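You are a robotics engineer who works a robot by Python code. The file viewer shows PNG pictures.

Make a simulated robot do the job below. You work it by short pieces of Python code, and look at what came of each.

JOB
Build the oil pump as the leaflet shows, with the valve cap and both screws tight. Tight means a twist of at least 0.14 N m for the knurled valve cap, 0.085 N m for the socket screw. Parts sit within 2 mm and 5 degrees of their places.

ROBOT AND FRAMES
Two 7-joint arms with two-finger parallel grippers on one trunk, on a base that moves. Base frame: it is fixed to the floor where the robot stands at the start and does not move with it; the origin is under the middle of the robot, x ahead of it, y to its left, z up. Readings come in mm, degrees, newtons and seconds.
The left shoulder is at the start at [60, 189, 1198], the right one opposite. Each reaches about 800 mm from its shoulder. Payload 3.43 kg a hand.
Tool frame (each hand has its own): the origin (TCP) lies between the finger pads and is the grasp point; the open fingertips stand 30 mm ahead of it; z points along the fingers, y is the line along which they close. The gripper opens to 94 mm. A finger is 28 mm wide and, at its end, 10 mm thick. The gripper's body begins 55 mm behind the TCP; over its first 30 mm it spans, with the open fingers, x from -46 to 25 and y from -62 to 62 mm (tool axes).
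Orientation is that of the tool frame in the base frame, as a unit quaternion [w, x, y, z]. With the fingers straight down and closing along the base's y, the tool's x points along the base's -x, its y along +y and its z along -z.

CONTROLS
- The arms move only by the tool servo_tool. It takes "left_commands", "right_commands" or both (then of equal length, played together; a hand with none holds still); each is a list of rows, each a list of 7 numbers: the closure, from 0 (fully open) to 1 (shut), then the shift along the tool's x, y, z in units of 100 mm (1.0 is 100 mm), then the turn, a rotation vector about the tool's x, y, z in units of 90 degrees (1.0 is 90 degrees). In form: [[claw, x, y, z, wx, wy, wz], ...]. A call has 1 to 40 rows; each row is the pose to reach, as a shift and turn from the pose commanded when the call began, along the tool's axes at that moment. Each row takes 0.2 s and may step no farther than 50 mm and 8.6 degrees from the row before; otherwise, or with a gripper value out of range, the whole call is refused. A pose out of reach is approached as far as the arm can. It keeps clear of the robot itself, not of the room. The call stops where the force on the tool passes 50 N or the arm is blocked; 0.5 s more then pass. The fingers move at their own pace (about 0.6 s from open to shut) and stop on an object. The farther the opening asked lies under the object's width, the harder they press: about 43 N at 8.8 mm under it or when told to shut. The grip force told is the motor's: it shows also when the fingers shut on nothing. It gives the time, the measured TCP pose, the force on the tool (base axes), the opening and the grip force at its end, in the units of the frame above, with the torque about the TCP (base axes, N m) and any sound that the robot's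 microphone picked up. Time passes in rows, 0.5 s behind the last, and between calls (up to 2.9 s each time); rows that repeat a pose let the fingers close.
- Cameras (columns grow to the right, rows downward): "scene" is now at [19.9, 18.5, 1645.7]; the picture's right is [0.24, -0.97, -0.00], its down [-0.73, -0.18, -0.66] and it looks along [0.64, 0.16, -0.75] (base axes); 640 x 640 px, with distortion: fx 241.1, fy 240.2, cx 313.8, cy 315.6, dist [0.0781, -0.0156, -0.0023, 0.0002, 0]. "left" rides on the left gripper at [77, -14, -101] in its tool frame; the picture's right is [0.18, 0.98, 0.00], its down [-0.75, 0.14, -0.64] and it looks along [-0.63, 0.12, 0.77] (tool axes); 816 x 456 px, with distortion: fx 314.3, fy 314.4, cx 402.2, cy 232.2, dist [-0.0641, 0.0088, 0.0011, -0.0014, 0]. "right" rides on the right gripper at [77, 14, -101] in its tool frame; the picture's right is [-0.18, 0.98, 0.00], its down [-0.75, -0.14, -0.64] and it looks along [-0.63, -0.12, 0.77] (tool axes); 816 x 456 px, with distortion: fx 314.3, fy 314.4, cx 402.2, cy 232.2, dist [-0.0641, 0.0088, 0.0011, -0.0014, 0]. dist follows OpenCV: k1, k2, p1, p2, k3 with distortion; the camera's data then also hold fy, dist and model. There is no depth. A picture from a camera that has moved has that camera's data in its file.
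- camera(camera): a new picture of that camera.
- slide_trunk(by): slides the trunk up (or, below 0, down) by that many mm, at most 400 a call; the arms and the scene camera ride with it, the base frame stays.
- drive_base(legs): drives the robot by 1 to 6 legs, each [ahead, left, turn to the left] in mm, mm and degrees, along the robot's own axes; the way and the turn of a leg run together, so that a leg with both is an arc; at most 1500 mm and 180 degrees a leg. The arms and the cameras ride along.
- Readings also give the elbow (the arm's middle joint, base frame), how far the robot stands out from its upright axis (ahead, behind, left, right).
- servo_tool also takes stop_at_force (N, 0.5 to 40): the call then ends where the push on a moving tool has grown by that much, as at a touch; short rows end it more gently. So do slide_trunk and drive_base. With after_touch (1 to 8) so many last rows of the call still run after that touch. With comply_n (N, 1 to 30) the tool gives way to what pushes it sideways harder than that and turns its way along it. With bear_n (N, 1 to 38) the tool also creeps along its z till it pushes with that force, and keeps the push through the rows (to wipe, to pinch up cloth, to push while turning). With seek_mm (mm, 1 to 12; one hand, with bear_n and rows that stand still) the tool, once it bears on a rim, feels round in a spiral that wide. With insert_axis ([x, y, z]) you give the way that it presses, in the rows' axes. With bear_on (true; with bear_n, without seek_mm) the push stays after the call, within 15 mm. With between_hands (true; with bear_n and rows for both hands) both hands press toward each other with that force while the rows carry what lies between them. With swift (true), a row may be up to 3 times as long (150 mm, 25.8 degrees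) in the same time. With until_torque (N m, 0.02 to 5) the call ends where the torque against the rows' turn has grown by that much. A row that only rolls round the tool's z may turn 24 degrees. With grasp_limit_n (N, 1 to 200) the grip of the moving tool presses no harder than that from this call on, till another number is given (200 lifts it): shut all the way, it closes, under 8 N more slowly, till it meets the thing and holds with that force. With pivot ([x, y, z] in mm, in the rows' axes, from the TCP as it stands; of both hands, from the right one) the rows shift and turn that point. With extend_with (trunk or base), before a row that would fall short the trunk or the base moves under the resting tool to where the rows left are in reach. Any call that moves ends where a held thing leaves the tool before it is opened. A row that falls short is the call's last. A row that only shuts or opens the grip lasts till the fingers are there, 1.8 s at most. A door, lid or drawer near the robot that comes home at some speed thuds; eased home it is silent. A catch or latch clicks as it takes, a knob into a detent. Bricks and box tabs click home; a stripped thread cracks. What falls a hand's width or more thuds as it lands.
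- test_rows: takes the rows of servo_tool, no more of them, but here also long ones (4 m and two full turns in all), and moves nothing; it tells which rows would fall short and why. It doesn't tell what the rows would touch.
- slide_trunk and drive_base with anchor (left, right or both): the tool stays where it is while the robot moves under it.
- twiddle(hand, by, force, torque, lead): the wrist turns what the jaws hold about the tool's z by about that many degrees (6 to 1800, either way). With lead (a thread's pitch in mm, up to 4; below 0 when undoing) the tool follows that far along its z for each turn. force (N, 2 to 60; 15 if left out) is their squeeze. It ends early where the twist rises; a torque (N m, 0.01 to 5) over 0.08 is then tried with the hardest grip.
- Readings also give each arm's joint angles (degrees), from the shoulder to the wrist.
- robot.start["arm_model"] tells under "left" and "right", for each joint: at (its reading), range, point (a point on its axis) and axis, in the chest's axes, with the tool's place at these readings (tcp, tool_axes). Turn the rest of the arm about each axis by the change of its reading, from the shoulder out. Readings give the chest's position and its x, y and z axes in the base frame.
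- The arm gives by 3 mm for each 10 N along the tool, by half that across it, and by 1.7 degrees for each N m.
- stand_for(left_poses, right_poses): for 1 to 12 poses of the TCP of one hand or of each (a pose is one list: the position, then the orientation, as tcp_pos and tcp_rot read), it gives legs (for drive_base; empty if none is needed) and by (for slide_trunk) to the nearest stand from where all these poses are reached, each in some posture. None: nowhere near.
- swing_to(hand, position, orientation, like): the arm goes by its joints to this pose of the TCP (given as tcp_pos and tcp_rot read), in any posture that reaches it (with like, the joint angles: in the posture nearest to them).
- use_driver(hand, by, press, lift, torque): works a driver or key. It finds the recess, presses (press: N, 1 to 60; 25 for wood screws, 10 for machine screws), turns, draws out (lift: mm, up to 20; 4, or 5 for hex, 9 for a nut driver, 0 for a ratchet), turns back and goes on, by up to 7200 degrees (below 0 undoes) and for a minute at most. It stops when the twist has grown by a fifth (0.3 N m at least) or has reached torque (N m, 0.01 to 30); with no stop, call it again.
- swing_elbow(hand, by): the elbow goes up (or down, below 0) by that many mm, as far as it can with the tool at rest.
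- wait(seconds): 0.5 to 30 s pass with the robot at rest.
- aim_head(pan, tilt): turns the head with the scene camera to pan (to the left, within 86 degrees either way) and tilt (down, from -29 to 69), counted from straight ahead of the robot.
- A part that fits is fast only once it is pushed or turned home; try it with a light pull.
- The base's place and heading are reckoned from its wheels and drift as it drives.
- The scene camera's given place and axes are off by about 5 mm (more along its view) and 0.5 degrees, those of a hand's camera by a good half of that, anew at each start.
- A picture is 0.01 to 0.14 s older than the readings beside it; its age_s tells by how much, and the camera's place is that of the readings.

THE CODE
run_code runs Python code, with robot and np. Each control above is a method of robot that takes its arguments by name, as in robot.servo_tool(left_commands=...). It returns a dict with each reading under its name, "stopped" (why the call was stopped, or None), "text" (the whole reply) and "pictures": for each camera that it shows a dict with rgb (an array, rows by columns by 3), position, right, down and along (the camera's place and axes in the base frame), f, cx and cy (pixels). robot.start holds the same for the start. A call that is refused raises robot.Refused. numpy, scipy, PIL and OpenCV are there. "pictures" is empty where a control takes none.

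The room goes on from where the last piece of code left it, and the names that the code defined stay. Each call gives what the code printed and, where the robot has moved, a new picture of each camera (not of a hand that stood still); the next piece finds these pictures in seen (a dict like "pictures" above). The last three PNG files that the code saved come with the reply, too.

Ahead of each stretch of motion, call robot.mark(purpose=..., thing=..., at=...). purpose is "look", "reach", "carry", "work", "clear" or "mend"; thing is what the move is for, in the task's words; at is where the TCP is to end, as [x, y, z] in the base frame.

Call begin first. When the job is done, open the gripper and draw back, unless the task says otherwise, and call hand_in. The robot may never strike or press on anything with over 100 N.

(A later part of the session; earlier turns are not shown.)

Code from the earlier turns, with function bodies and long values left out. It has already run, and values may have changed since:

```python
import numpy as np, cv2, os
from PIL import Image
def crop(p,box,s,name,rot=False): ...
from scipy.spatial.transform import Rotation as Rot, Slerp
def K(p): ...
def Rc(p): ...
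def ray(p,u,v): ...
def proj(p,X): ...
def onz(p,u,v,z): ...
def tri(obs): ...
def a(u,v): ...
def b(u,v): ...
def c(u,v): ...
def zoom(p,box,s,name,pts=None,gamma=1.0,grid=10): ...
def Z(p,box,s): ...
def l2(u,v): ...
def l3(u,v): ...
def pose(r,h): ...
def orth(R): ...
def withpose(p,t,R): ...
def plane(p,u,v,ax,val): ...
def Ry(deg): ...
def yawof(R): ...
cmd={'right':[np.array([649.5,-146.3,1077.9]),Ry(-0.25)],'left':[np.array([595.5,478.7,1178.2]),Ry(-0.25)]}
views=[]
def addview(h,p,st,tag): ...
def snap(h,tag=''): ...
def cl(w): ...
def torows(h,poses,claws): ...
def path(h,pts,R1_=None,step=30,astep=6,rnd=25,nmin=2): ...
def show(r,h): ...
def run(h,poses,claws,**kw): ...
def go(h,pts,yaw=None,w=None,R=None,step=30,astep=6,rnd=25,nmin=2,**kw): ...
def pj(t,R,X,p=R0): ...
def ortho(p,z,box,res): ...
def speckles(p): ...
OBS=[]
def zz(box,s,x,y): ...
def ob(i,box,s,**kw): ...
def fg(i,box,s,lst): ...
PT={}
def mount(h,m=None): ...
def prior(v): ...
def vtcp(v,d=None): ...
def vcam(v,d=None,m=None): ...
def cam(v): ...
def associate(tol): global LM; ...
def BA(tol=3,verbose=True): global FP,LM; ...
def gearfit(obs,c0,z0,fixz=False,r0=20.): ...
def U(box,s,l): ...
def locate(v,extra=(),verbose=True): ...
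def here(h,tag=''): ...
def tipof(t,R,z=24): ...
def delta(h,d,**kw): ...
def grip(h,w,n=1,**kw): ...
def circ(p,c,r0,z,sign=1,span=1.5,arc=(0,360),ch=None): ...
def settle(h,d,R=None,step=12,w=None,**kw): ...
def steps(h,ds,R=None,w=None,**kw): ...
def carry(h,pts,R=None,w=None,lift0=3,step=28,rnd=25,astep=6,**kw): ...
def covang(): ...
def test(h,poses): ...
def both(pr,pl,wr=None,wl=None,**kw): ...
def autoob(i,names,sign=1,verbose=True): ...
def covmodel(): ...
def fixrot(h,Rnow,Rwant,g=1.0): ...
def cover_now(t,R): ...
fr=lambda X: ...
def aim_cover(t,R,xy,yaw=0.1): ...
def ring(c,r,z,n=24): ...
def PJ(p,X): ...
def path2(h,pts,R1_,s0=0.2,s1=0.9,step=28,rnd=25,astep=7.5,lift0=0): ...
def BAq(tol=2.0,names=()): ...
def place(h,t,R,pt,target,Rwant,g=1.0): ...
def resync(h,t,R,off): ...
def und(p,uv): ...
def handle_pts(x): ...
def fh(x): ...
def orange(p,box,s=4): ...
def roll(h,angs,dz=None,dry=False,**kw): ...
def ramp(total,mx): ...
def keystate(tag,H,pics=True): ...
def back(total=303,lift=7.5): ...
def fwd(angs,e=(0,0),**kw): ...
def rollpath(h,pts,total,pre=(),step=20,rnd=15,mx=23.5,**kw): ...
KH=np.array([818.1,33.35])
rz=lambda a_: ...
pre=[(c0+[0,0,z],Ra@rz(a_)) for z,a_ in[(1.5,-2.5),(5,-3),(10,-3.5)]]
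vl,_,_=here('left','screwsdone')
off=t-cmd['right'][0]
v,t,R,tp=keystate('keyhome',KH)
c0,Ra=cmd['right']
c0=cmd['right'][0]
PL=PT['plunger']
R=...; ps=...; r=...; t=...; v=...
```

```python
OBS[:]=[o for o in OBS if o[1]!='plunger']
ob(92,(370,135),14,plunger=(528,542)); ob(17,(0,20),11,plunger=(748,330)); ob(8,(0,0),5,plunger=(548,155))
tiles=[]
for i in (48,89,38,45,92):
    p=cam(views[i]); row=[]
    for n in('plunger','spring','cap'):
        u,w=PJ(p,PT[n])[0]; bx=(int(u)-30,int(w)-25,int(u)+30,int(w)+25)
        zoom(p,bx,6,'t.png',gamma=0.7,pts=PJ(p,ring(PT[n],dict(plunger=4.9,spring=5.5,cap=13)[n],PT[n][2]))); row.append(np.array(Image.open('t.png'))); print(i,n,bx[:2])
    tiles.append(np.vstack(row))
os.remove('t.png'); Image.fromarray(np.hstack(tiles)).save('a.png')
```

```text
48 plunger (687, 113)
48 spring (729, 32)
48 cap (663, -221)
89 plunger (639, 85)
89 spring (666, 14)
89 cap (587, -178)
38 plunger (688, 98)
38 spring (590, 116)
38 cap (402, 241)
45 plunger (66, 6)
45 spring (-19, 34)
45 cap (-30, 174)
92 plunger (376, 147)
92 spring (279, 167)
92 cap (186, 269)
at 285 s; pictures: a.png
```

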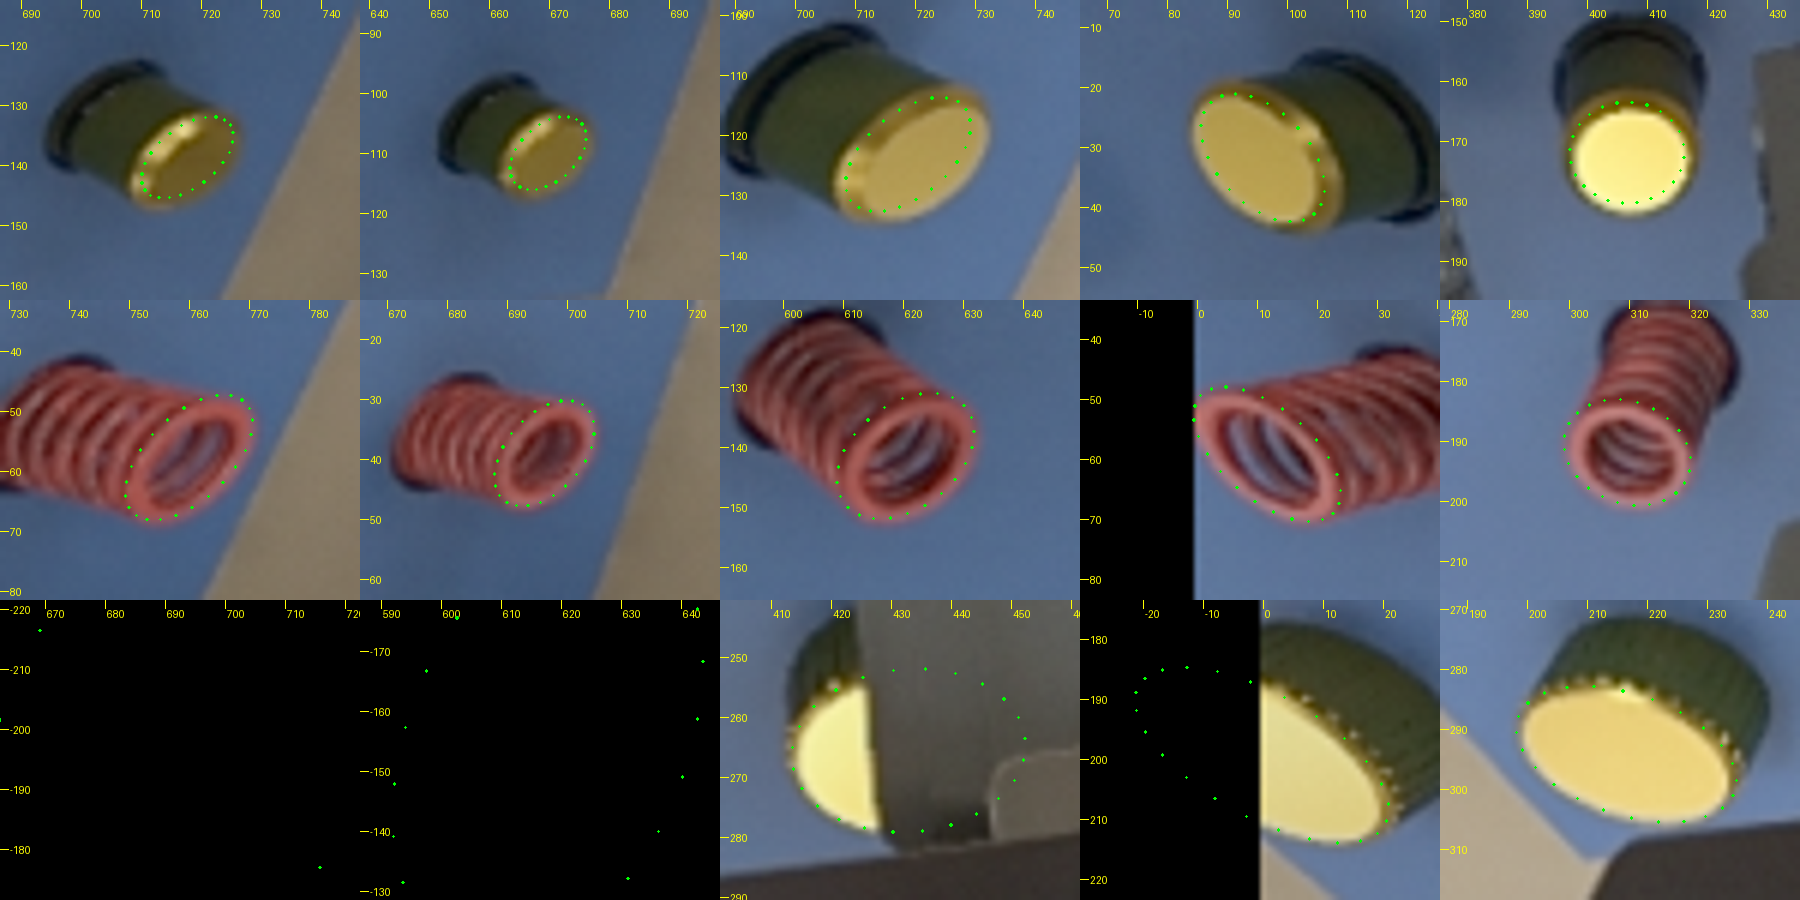

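```python
PL,res=tri([(cam(views[o[0]]),o[2],o[3]) for o in OBS if o[1]=='plunger']+[(cam(views[38]),*zz((688,98),6,925-720,163)),(cam(views[45]),*zz((66,6),6,1257-1080,160))]); print(PL,res)
PT['plunger']=PL
e=PL[:2]-tipof(t,R,26)[:2]
r=settle('right',[e[0],e[1]*0.45,851.3-t[2]],step=12)
v,t,R=here('right','atpl'); e=PL[:2]-tipof(t,R,26)[:2]; print(tipof(t,R,26),e)
if abs(e[1])<1.2 and abs(r['right_ft_force'][2])<3:
    r=steps('right',[[0,0.7*e[1] if abs(e[1])>0.3 else 0,0]]*2,w=0); v,t,R=here('right','grippl'); gv=v
    hd=R.T@(PL-t); print(hd,R.T@(np.r_[PL[:2],807]-t))
    zoom(v['p'],(375,145,435,210),15,'c.png',gamma=0.6,pts=PJ(cam(v),np.vstack([ring(PL,4.9,PL[2]),ring(PL,6.6,817)])))
```

```text
[608.27  67.95 831.41] [0.2, 0.1, 0.2, 0.2, 0.0]
t=286.1 right pos [608.3  67.5 850.7] d [-0.28 -1.21 -0.3 ] drot [-0.11 -0.11  0.11] yaw 0.1 F [-0.1, 0.1, -0.8] M [0.02, -0.01, 0.02] w 24.5 gf 0.0 stop: None
   > right joints allow a turn about the tool's z of: [320.0, -340.0]
 view 93 atpl n 19 d [ 0.45 -0.35  0.19  0.04  0.06 -0.02] tcp [608.65  67.73 850.52] -cmd [ 0.07 -0.99 -0.49] tilt [-0.08 -0.03] yaw 0.11
[608.66  67.69 824.52] [-0.39  0.26]
t=286.9 right pos [608.1  67.6 851.1] d [-0.48 -1.11  0.1 ] drot [-0.23 -0.11  0.11] yaw 0.1 F [0.4, 0.2, 0.5] M [0.0, 0.02, -0.01] w 10.2 gf 43.0 stop: None
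   > right joints allow a turn about the tool's z of: [320.0, -340.0]
 view 94 grippl n 19 d [ 0.35 -0.28  0.14  0.11  0.04 -0.  ] tcp [608.37  67.84 850.86] -cmd [-0.2  -0.87 -0.15] tilt [-0.08 -0.03] yaw 0.13
[ 0.12  0.14 19.44] [ 0.13  0.17 43.86]
at 287 s; pictures: scene, right, c.png
```

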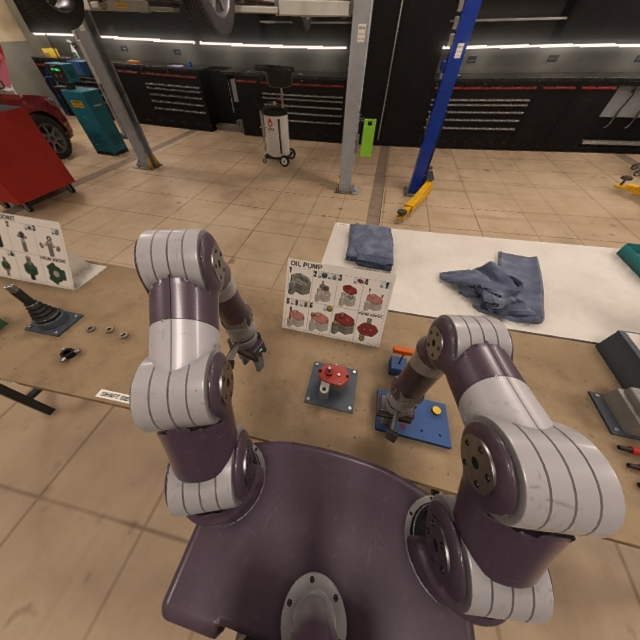

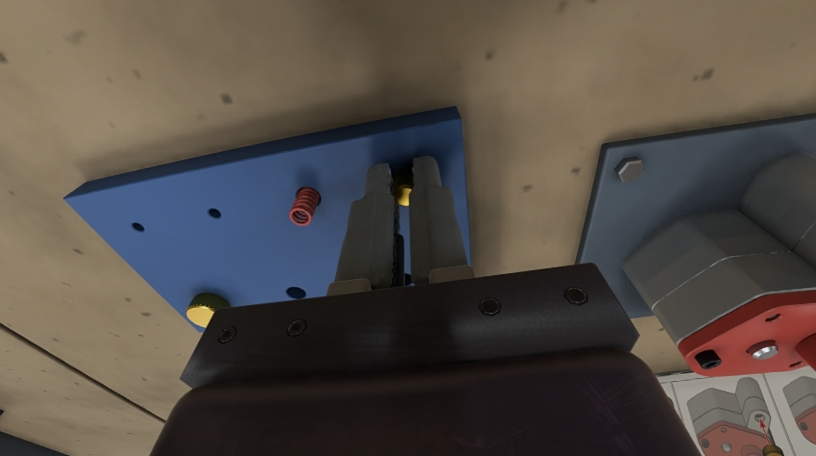

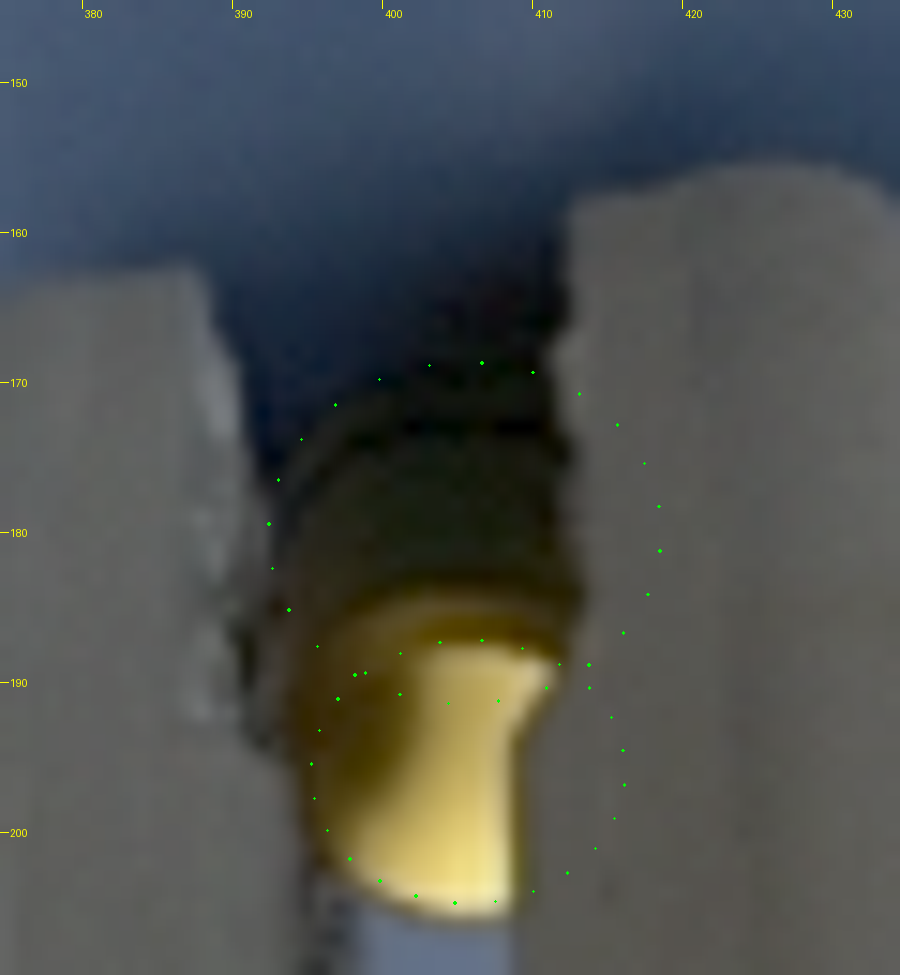

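```python
VB=np.array([645.7,279.82]); ZV=868.8
robot.mark(purpose="carry",thing="valve plunger",at=[646,280,901])
c0=cmd['right'][0]
ps=path2('right',[[c0[0],c0[1],945],[VB[0]+0.3,VB[1]+0.8,948],[VB[0]+0.3,VB[1]+0.8,923]],Ry(0),step=28,rnd=25,lift0=3)
r=run('right',ps,[1.]*len(ps)); print(r['right_joint angles'])
v,t,R=here('right','overVB'); vl,_,_=here('left','sideVB')
pb=np.array([0,0,43.5]); q=t+R@pb; print(q,VB-q[:2])
zoom(v['p'],(375,135,435,210),14,'a.png',gamma=0.6,pts=PJ(cam(v),np.vstack([ring(q,5.8,q[2]+1),ring(VB,6.3,ZV)])))
zoom(vl['p'],(55,140,125,205),14,'b.png',gamma=0.6,pts=PJ(cam(vl),np.vstack([ring(q,5.8,q[2]+1),ring(VB,6.3,ZV)])))
```

```text
t=290.6 right pos [645.4 281.  923.8] d [-0.6   0.38  0.8 ] drot [-0.23 -0.23  0.11] yaw 0.1 F [0.8, 0.4, -0.5] M [-0.01, -0.02, 0.0] w 10.2 gf 42.6 stop: None
   > right joints allow a turn about the tool's z of: [130.0, -210.0]
[-39.8, 29.5, 40.9, 81.0, -0.4, 28.3, 39.7]
 view 95 overVB n 52 d [ 0.07 -0.58  0.45  0.14  0.04  0.01] tcp [644.96 280.59 924.69] -cmd [-1.04 -0.03  1.69] tilt [-0.05 -0.21] yaw 0.14
 view 96 sideVB n 54 d [ 0.22 -0.15  0.25 -0.02 -0.04 -0.08] tcp [636.75 510.8  980.08] -cmd [-3.25  0.8   0.08] tilt [-0.06  0.21] yaw -15.03
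[645.12 280.56 881.19] [ 0.58 -0.74]
at 291 s; pictures: scene, right, a.png, b.png
```

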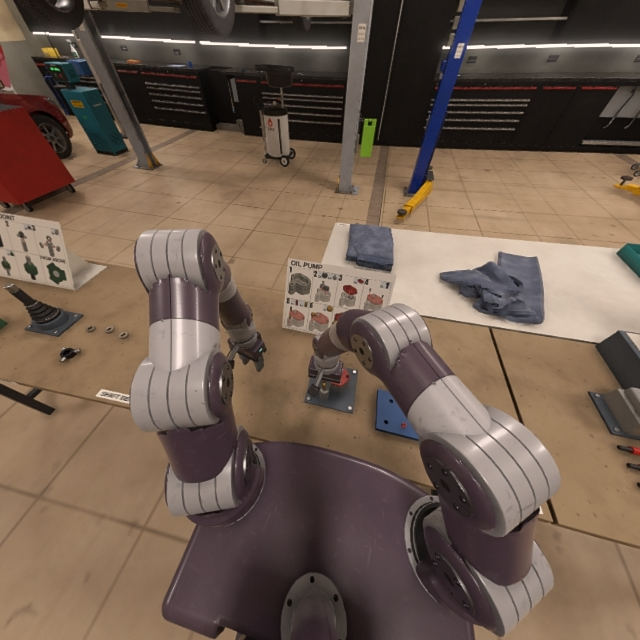

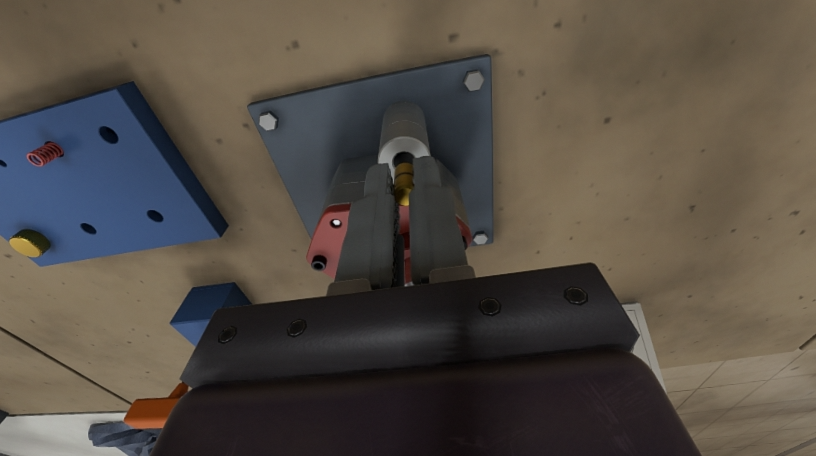

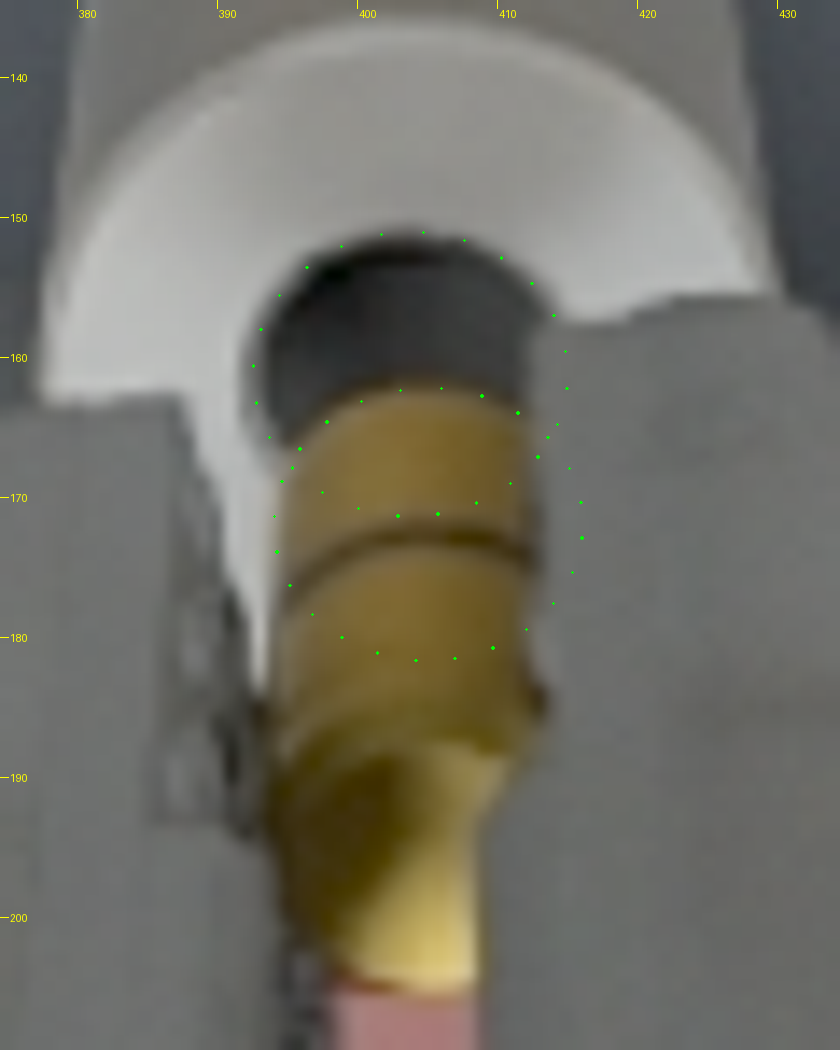

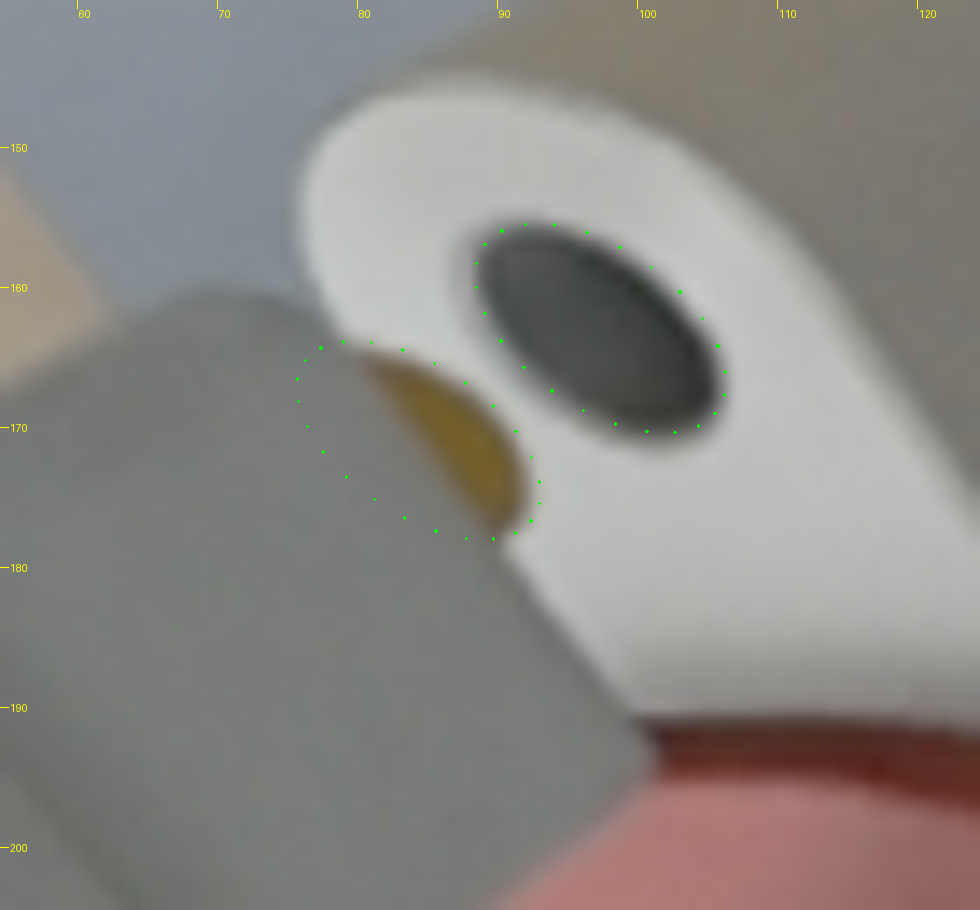

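```python
def into_bore(pb,tcp_end,tol=0.9,F=4):
    global v,t,R,r
    q=t+R@pb; e=VB-q[:2]
    r=settle('right',[e[0]*0.8,e[1]*0.4,ZV+3-q[2]],step=8)
    v,t,R=here('right','rimVB'); q=t+R@pb; e=VB-q[:2]; print('   end',q,'err',e)
    if np.linalg.norm(e)>tol: return False
    off=t-cmd['right'][0]; D_=t[2]-tcp_end; zs=[1,2.2,3.4,4.8]+list(np.linspace(4.8,D_,int(np.ceil((D_-4.8)/2.4))+1)[1:])
    r=steps('right',[[e[0],e[1],-z] for z in zs],stop_at_force=F)
    v,t,R=here('right','inVB'); q=t+R@pb; print('   end',q,'err',VB-q[:2])
    if r['stopped']: cmd['right'][0][2]=t[2]-off[2]
    return not r['stopped']
ok=into_bore(pb,901.0); print(ok)
zoom(v['p'],(375,135,435,210),14,'a.png',gamma=0.6,pts=PJ(cam(v),np.vstack([ring(VB,6.3,ZV)])))
```

```text
t=291.4 right pos [646.6 279.7 914.1] d [ 0.13 -0.63  0.49] drot [-0.23 -0.23  0.11] yaw 0.1 F [-0.2, -0.5, 0.0] M [-0.05, 0.04, -0.02] w 10.2 gf 42.7 stop: None
   > right joints allow a turn about the tool's z of: [130.0, -210.0]
 view 97 rimVB n 45 d [-0.92  0.47 -0.24 -0.    0.13  0.06] tcp [645.7  279.93 914.08] -cmd [-0.77 -0.4   0.48] tilt [-0.12 -0.1 ] yaw 0.16
   end [645.77 279.83 870.58] err [-0.07 -0.01]
t=293.5 right pos [646.8 279.4 902.2] d [ 0.4  -0.91  1.68] drot [-0.11 -0.23  0.11] yaw 0.1 F [-1.6, 1.4, -0.7] M [0.06, 0.01, -0.02] w 10.2 gf 43.2 stop: None
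   > right joints allow a turn about the tool's z of: [130.0, -210.0]
 view 98 inVB n 43 d [-0.61 -0.05  0.57  0.03  0.03  0.05] tcp [645.8  279.69 902.54] -cmd [-0.59 -0.62  2.02] tilt [-0.01 -0.14] yaw 0.16
   end [645.91 279.68 859.04] err [-0.21  0.14]
True
at 293 s; pictures: scene, right, a.png
```

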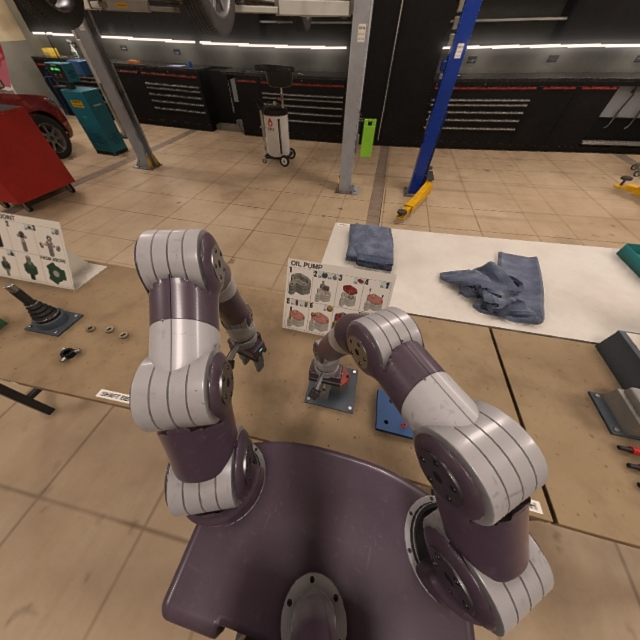

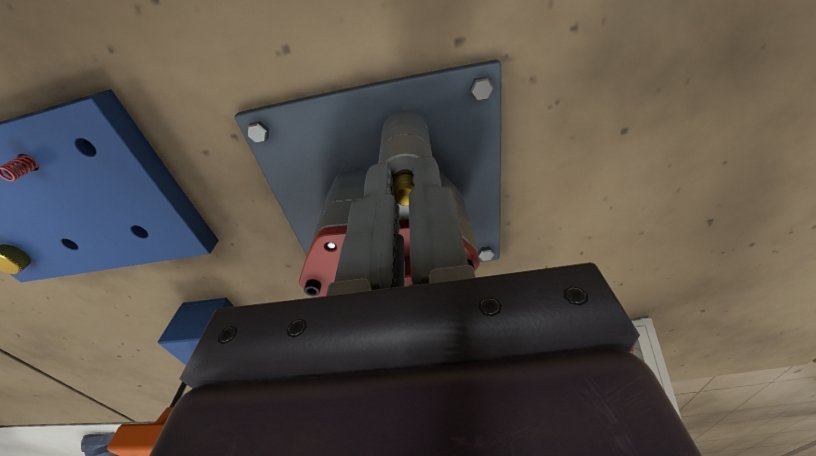

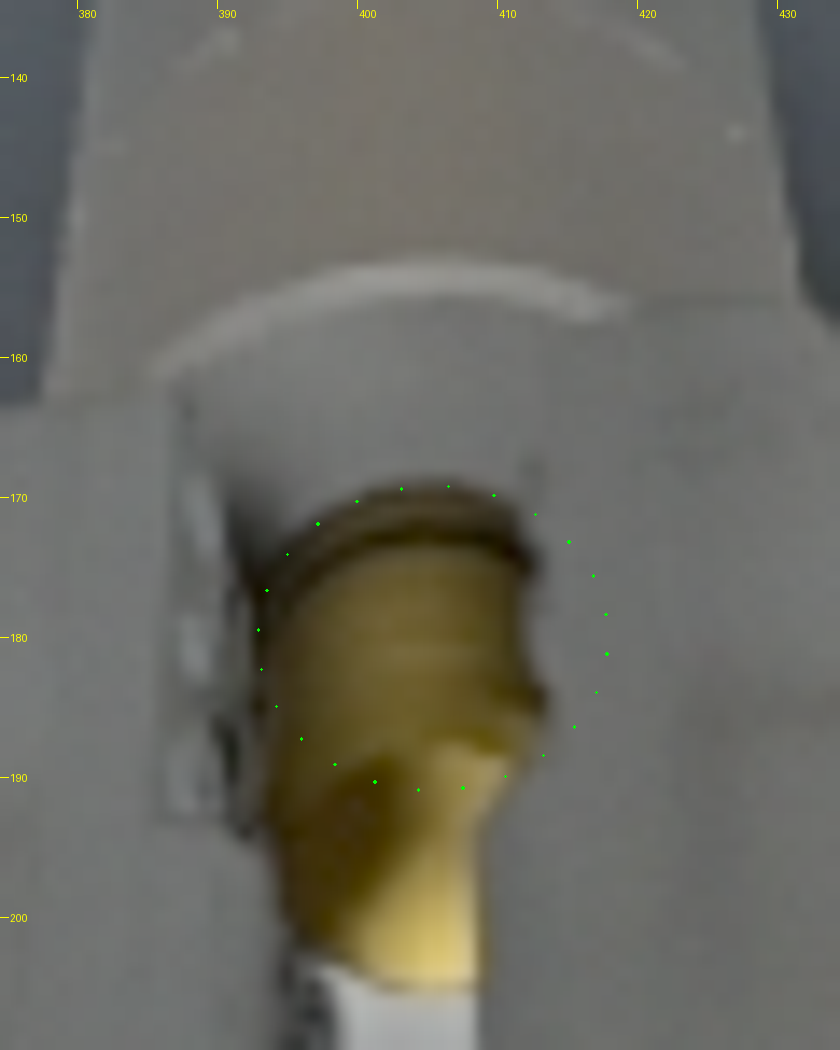

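```python
robot.mark(purpose="clear",thing="valve plunger",at=[646,280,935])
r=grip('right',22)
v,t,R=here('right','plreleased')
zoom(v['p'],(375,135,435,210),14,'b.png',gamma=0.6,pts=PJ(cam(v),np.vstack([ring(VB,6.3,ZV)])))
SP=PT['spring']
robot.mark(purpose="reach",thing="valve spring",at=[608,16,854])
c0=cmd['right'][0]
ps=path2('right',[[c0[0],c0[1],935],[SP[0]+0.3,SP[1]+0.8,920],[SP[0]+0.3,SP[1]+0.8,873]],Ry(0),step=28,rnd=20)
r=run('right',ps,[cl(22)]*len(ps)); print(r['right_joint angles'])
v,t,R=here('right','oversp'); print(tipof(t,R,26),SP)
zoom(v['p'],(370,135,440,200),14,'a.png',gamma=0.6,pts=PJ(cam(v),np.vstack([ring(SP,5.4,SP[2]),ring(SP,6,817)])))
```

```text
t=294.0 right pos [647.2 278.9 902.2] d [ 0.8  -1.41  1.68] drot [-0.11 -0.11  0.11] yaw 0.1 F [-0.8, -0.6, 0.9] M [0.05, 0.01, -0.03] w 22.3 gf 0.2 stop: None
   > right joints allow a turn about the tool's z of: [130.0, -210.0]
 view 99 plreleased n 44 d [-0.61 -0.13  0.01  0.02  0.02  0.03] tcp [646.17 279.13 902.02] -cmd [-0.23 -1.18  1.49] tilt [-0.04 -0.05] yaw 0.13
t=297.7 right pos [610.3  14.5 874. ] d [ 1.68 -2.02  1.  ] drot [-0.11 -0.11  0.23] yaw 0.2 F [0.3, -0.2, -0.5] M [-0.03, -0.03, -0.02] w 22.3 gf 0.0 stop: None
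   > right joints allow a turn about the tool's z of: [330.0, -330.0]
[2.1, 20.1, 56.0, 99.5, 0.0, 4.3, -2.6]
 view 100 oversp n 27 d [-0.67 -0.11 -0.45  0.02  0.08 -0.11] tcp [608.49  14.76 873.71] -cmd [-0.12 -1.76  0.71] tilt [-0.04 -0.06] yaw 0.16
[608.52  14.74 847.71] [608.32  15.72 833.99]
at 298 s; pictures: scene, right, b.png, a.png
```

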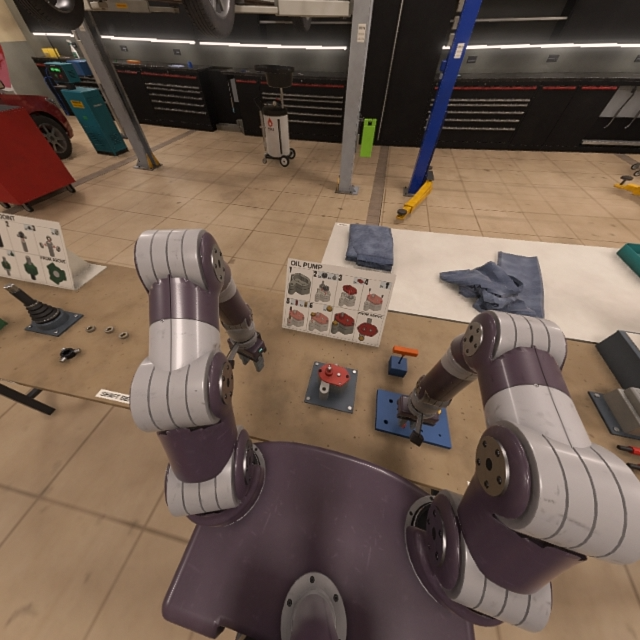

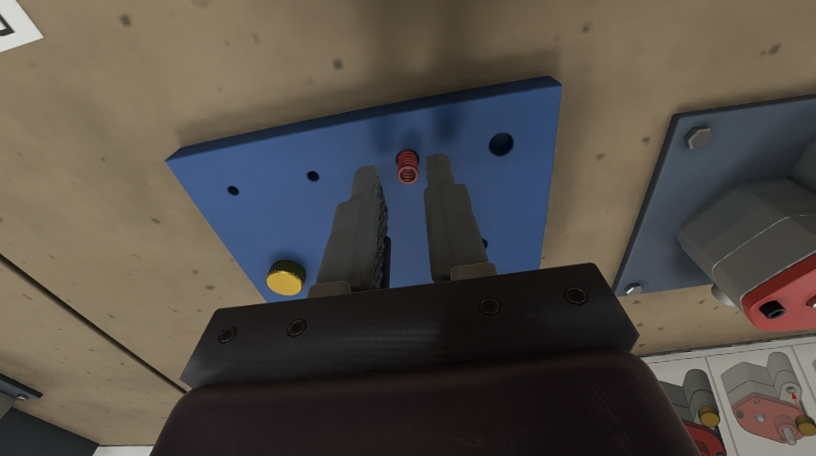

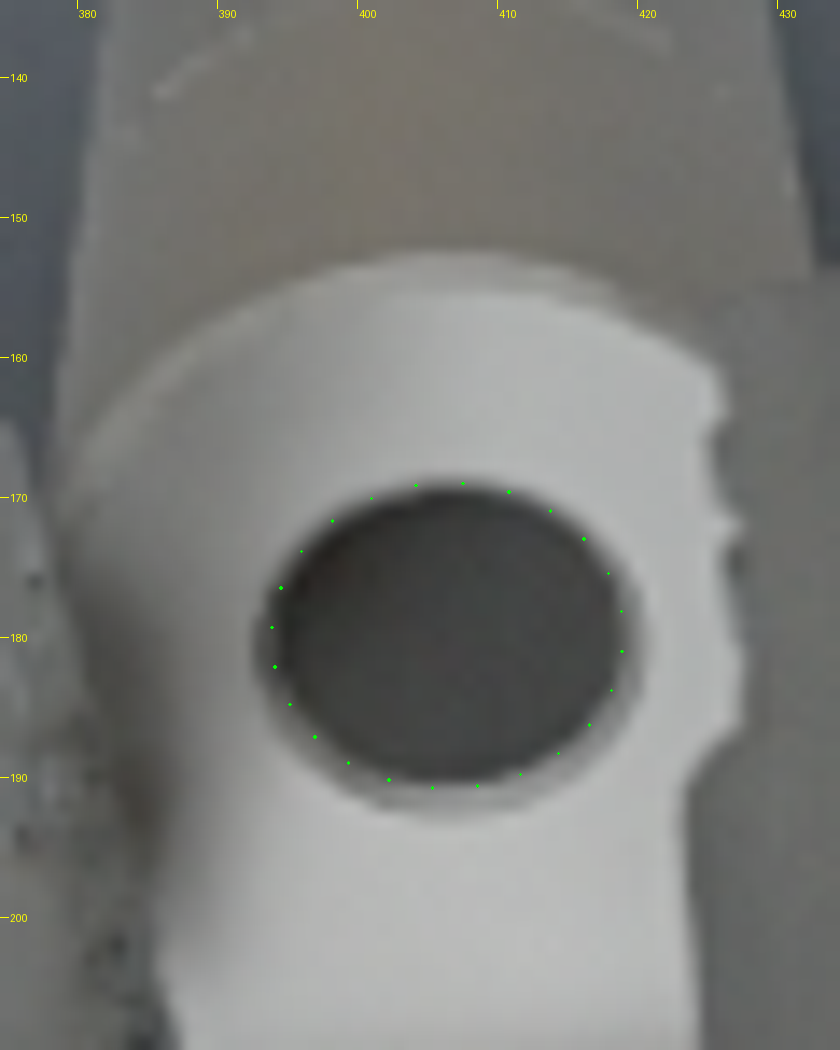

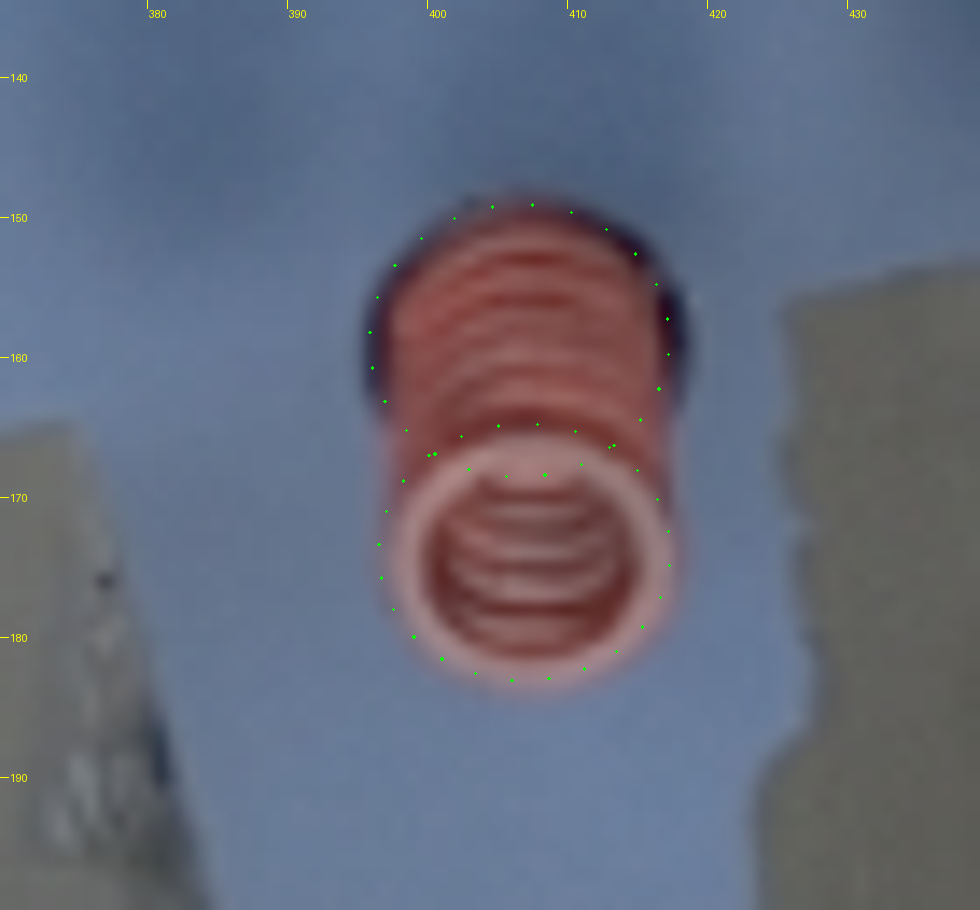

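```python
SP=np.array([608.55,15.95,834.2]); e=SP[:2]-tipof(t,R,26)[:2]
r=settle('right',[e[0],e[1]*0.5,854.3-t[2]],step=12)
v,t,R=here('right','atsp'); e=SP[:2]-tipof(t,R,26)[:2]; print(tipof(t,R,26),e)
ok=abs(e[1])<1.2 and abs(r['right_ft_force'][2])<3
if ok:
    r=steps('right',[[0,0.7*e[1] if abs(e[1])>0.3 else 0,0]]*2,w=0,grasp_limit_n=18); v,t,R=here('right','gripsp'); gv=v
    hd=R.T@(SP-t); print(hd,R.T@(np.r_[SP[:2],805]-t))
if ok and 8<r['right_grip_width']<12:
    robot.mark(purpose="carry",thing="valve spring",at=[646,280,901])
    c0=cmd['right'][0]
    ps=path2('right',[[c0[0],c0[1],950],[VB[0]+0.8,VB[1]+0.4,953],[VB[0]+0.8,VB[1]+0.4,929]],Ry(0),step=28,rnd=25,lift0=3)
    r=run('right',ps,[1.]*len(ps))
    v,t,R=here('right','overVB'); vl,_,_=here('left','sideVB')
    pb=np.array([hd[0],0,hd[2]+30]); q=t+R@pb; print(q,VB-q[:2])
    zoom(v['p'],(375,135,435,210),14,'a.png',gamma=0.6,pts=PJ(cam(v),np.vstack([ring(q,5.4,q[2]),ring(VB,6.3,ZV)])))
    zoom(vl['p'],(55,140,125,205),14,'b.png',gamma=0.6,pts=PJ(cam(vl),np.vstack([ring(q,5.4,q[2]),ring(VB,6.3,ZV)])))
```

```text
t=298.6 right pos [608.3  17.3 853.6] d [-0.35  0.17  0.01] drot [-0.11 -0.11  0.11] yaw 0.1 F [1.2, 0.3, 0.1] M [-0.02, 0.01, 0.0] w 22.3 gf 0.1 stop: None
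   > right joints allow a turn about the tool's z of: [330.0, -330.0]
 view 101 atsp n 22 d [ 0.1  -0.85  0.31  0.06  0.02  0.03] tcp [607.98  16.2  853.93] -cmd [-0.66 -0.92  0.34] tilt [-0.03 -0.06] yaw 0.14
[608.01  16.19 827.93] [ 0.54 -0.24]
t=299.8 right pos [608.2  17.5 853.9] d [-0.45  0.37  0.31] drot [-0.11 -0.23  0.23] yaw 0.2 F [0.1, -0.5, -0.1] M [-0.04, -0.01, -0.04] w 9.8 gf 19.6 stop: None
   > right joints allow a turn about the tool's z of: [330.0, -330.0]
 view 102 gripsp n 23 d [-0.48 -1.38 -0.05  0.05  0.05 -0.05] tcp [607.97  16.51 853.93] -cmd [-0.68 -0.61  0.33] tilt [-0.02 -0.21] yaw 0.17
[-0.5  -0.56 19.73] [-0.4  -0.55 48.93]
t=304.2 right pos [645.8 279.  929.7] d [-0.7  -1.22  0.7 ] drot [-0.23 -0.23  0.11] yaw 0.1 F [-0.6, 0.4, 0.3] M [0.01, 0.01, 0.02] w 9.8 gf 20.2 stop: None
   > right joints allow a turn about the tool's z of: [130.0, -210.0]
 view 103 overVB n 50 d [-0.36 -0.51  0.31  0.07  0.02  0.02] tcp [645.61 278.86 929.79] -cmd [-0.89 -1.36  0.79] tilt [-0.08 -0.15] yaw 0.16
 view 104 sideVB n 54 d [-0.48  0.21  0.4   0.02 -0.04  0.02] tcp [636.73 510.85 980.08] -cmd [-3.27  0.85  0.08] tilt [-0.07  0.22] yaw -15.02
[646.24 278.78 880.07] [-0.54  1.04]
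at 304 s; pictures: scene, right, a.png, b.png
```

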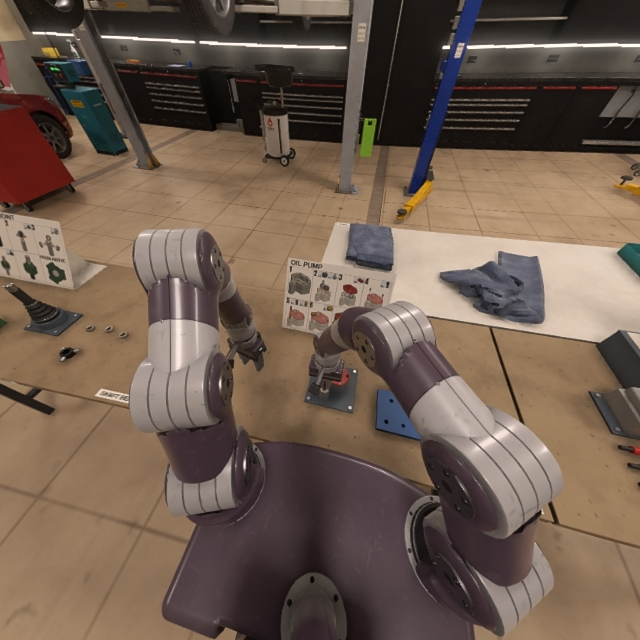

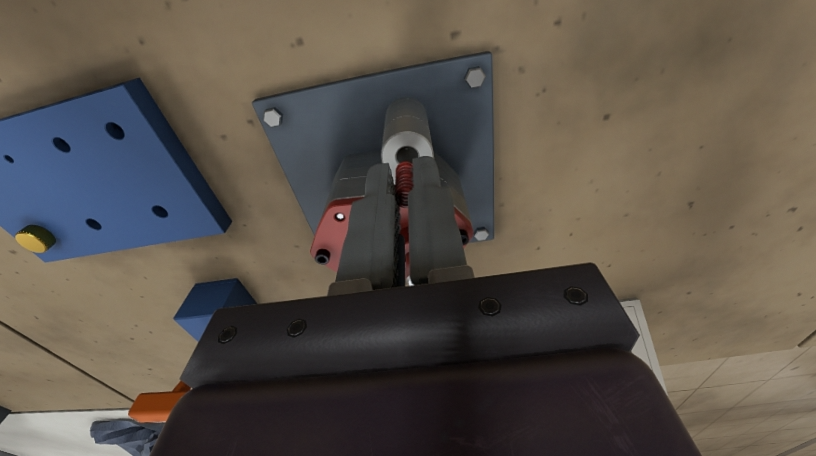

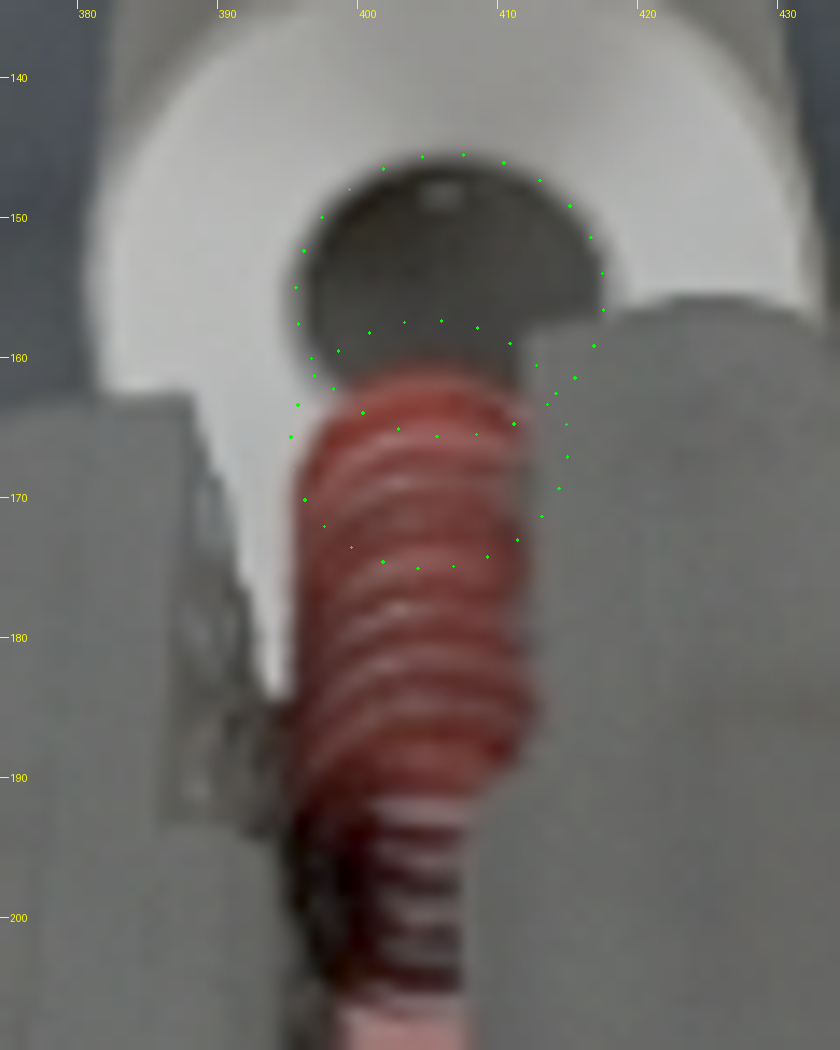

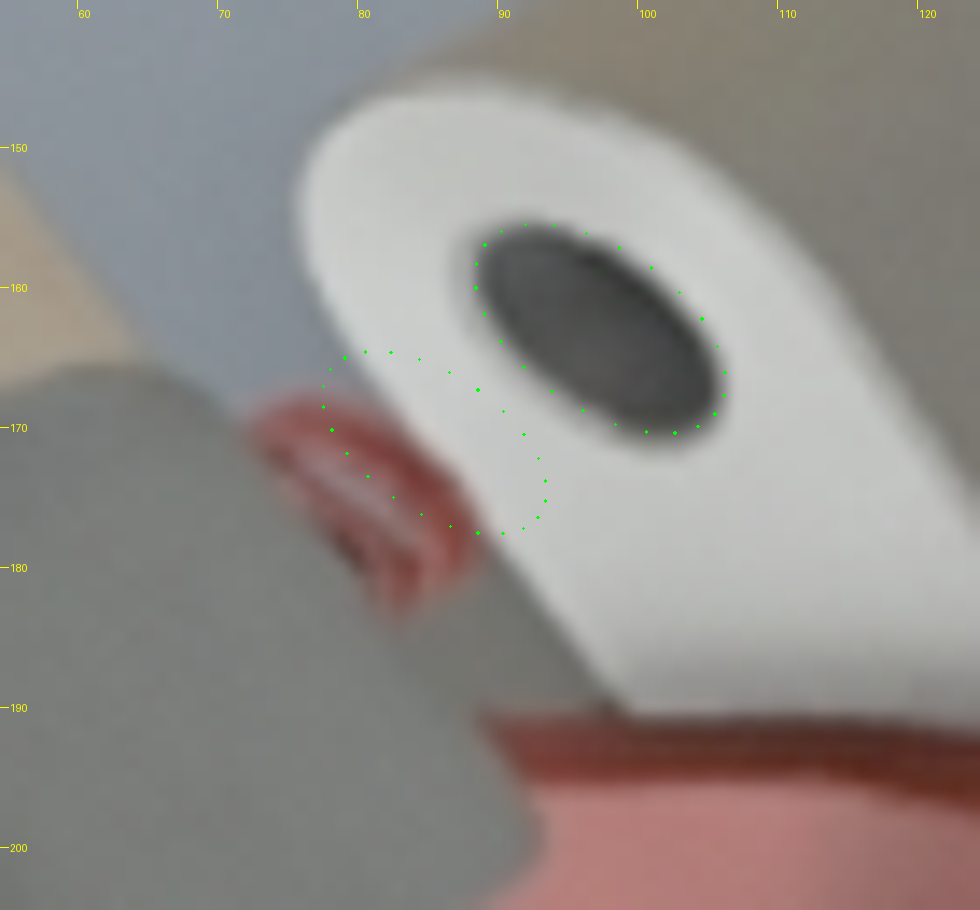

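```python
pb=np.array([-0.2,-0.05,46.2])
ok=into_bore(pb,900.5,tol=1.1); print(ok)
zoom(v['p'],(375,135,435,210),14,'a.png',gamma=0.6,pts=PJ(cam(v),np.vstack([ring(VB,6.3,ZV)])))
if ok:
    robot.mark(purpose="clear",thing="valve spring",at=[646,280,935])
    r=grip('right',22,grasp_limit_n=200)
    v,t,R=here('right','spreleased'); vl,_,_=here('left','sideVB')
    zoom(v['p'],(375,135,435,210),14,'b.png',gamma=0.6,pts=PJ(cam(v),np.vstack([ring(VB,5.4,ZV-2)])))
```

```text
t=304.9 right pos [646.2 280.7 917.9] d [-0.12  0.05  0.7 ] drot [-0.23 -0.23  0.11] yaw 0.1 F [0.3, 0.0, -0.1] M [-0.01, -0.01, -0.02] w 9.8 gf 19.5 stop: None
   > right joints allow a turn about the tool's z of: [130.0, -210.0]
 view 105 rimVB n 47 d [-0.85 -0.21  0.89  0.01  0.07  0.03] tcp [645.62 279.9  918.32] -cmd [-0.7  -0.75  1.12] tilt [-0.13 -0.1 ] yaw 0.16
   end [645.9  279.75 872.12] err [-0.2   0.07]
t=307.2 right pos [645.2 280.4 899.7] d [-0.91 -0.33  0.32] drot [-0.23 -0.23  0.11] yaw 0.1 F [-0.5, -0.4, -0.6] M [0.0, -0.04, -0.01] w 9.8 gf 19.6 stop: None
   > right joints allow a turn about the tool's z of: [130.0, -210.0]
 view 106 inVB n 48 d [-0.12 -0.26  0.63  0.09  0.04  0.02] tcp [645.27 279.94 900.54] -cmd [-0.84 -0.79  1.16] tilt [-0.09 -0.16] yaw 0.17
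   end [645.6  279.82 854.34] err [0.1 0. ]
True
t=307.8 right pos [645.6 280.  899.9] d [-0.51 -0.73  0.52] drot [-0.23 -0.11  0.11] yaw 0.1 F [-0.3, 0.7, -0.1] M [-0.01, 0.01, 0.01] w 21.8 gf 0.1 stop: None
   > right joints allow a turn about the tool's z of: [130.0, -210.0]
 view 107 spreleased n 45 d [-0.02 -0.36  0.48  0.08  0.01  0.02] tcp [645.7  279.47 900.54] -cmd [-0.41 -1.26  1.15] tilt [-0.11 -0.11] yaw 0.16
 view 108 sideVB n 54 d [-0.44  0.28  0.42  0.01 -0.03  0.03] tcp [636.81 510.92 980.  ] -cmd [-3.19  0.92 -0.  ] tilt [-0.08  0.23] yaw -15.02
at 308 s; pictures: scene, right, a.png, b.png
```

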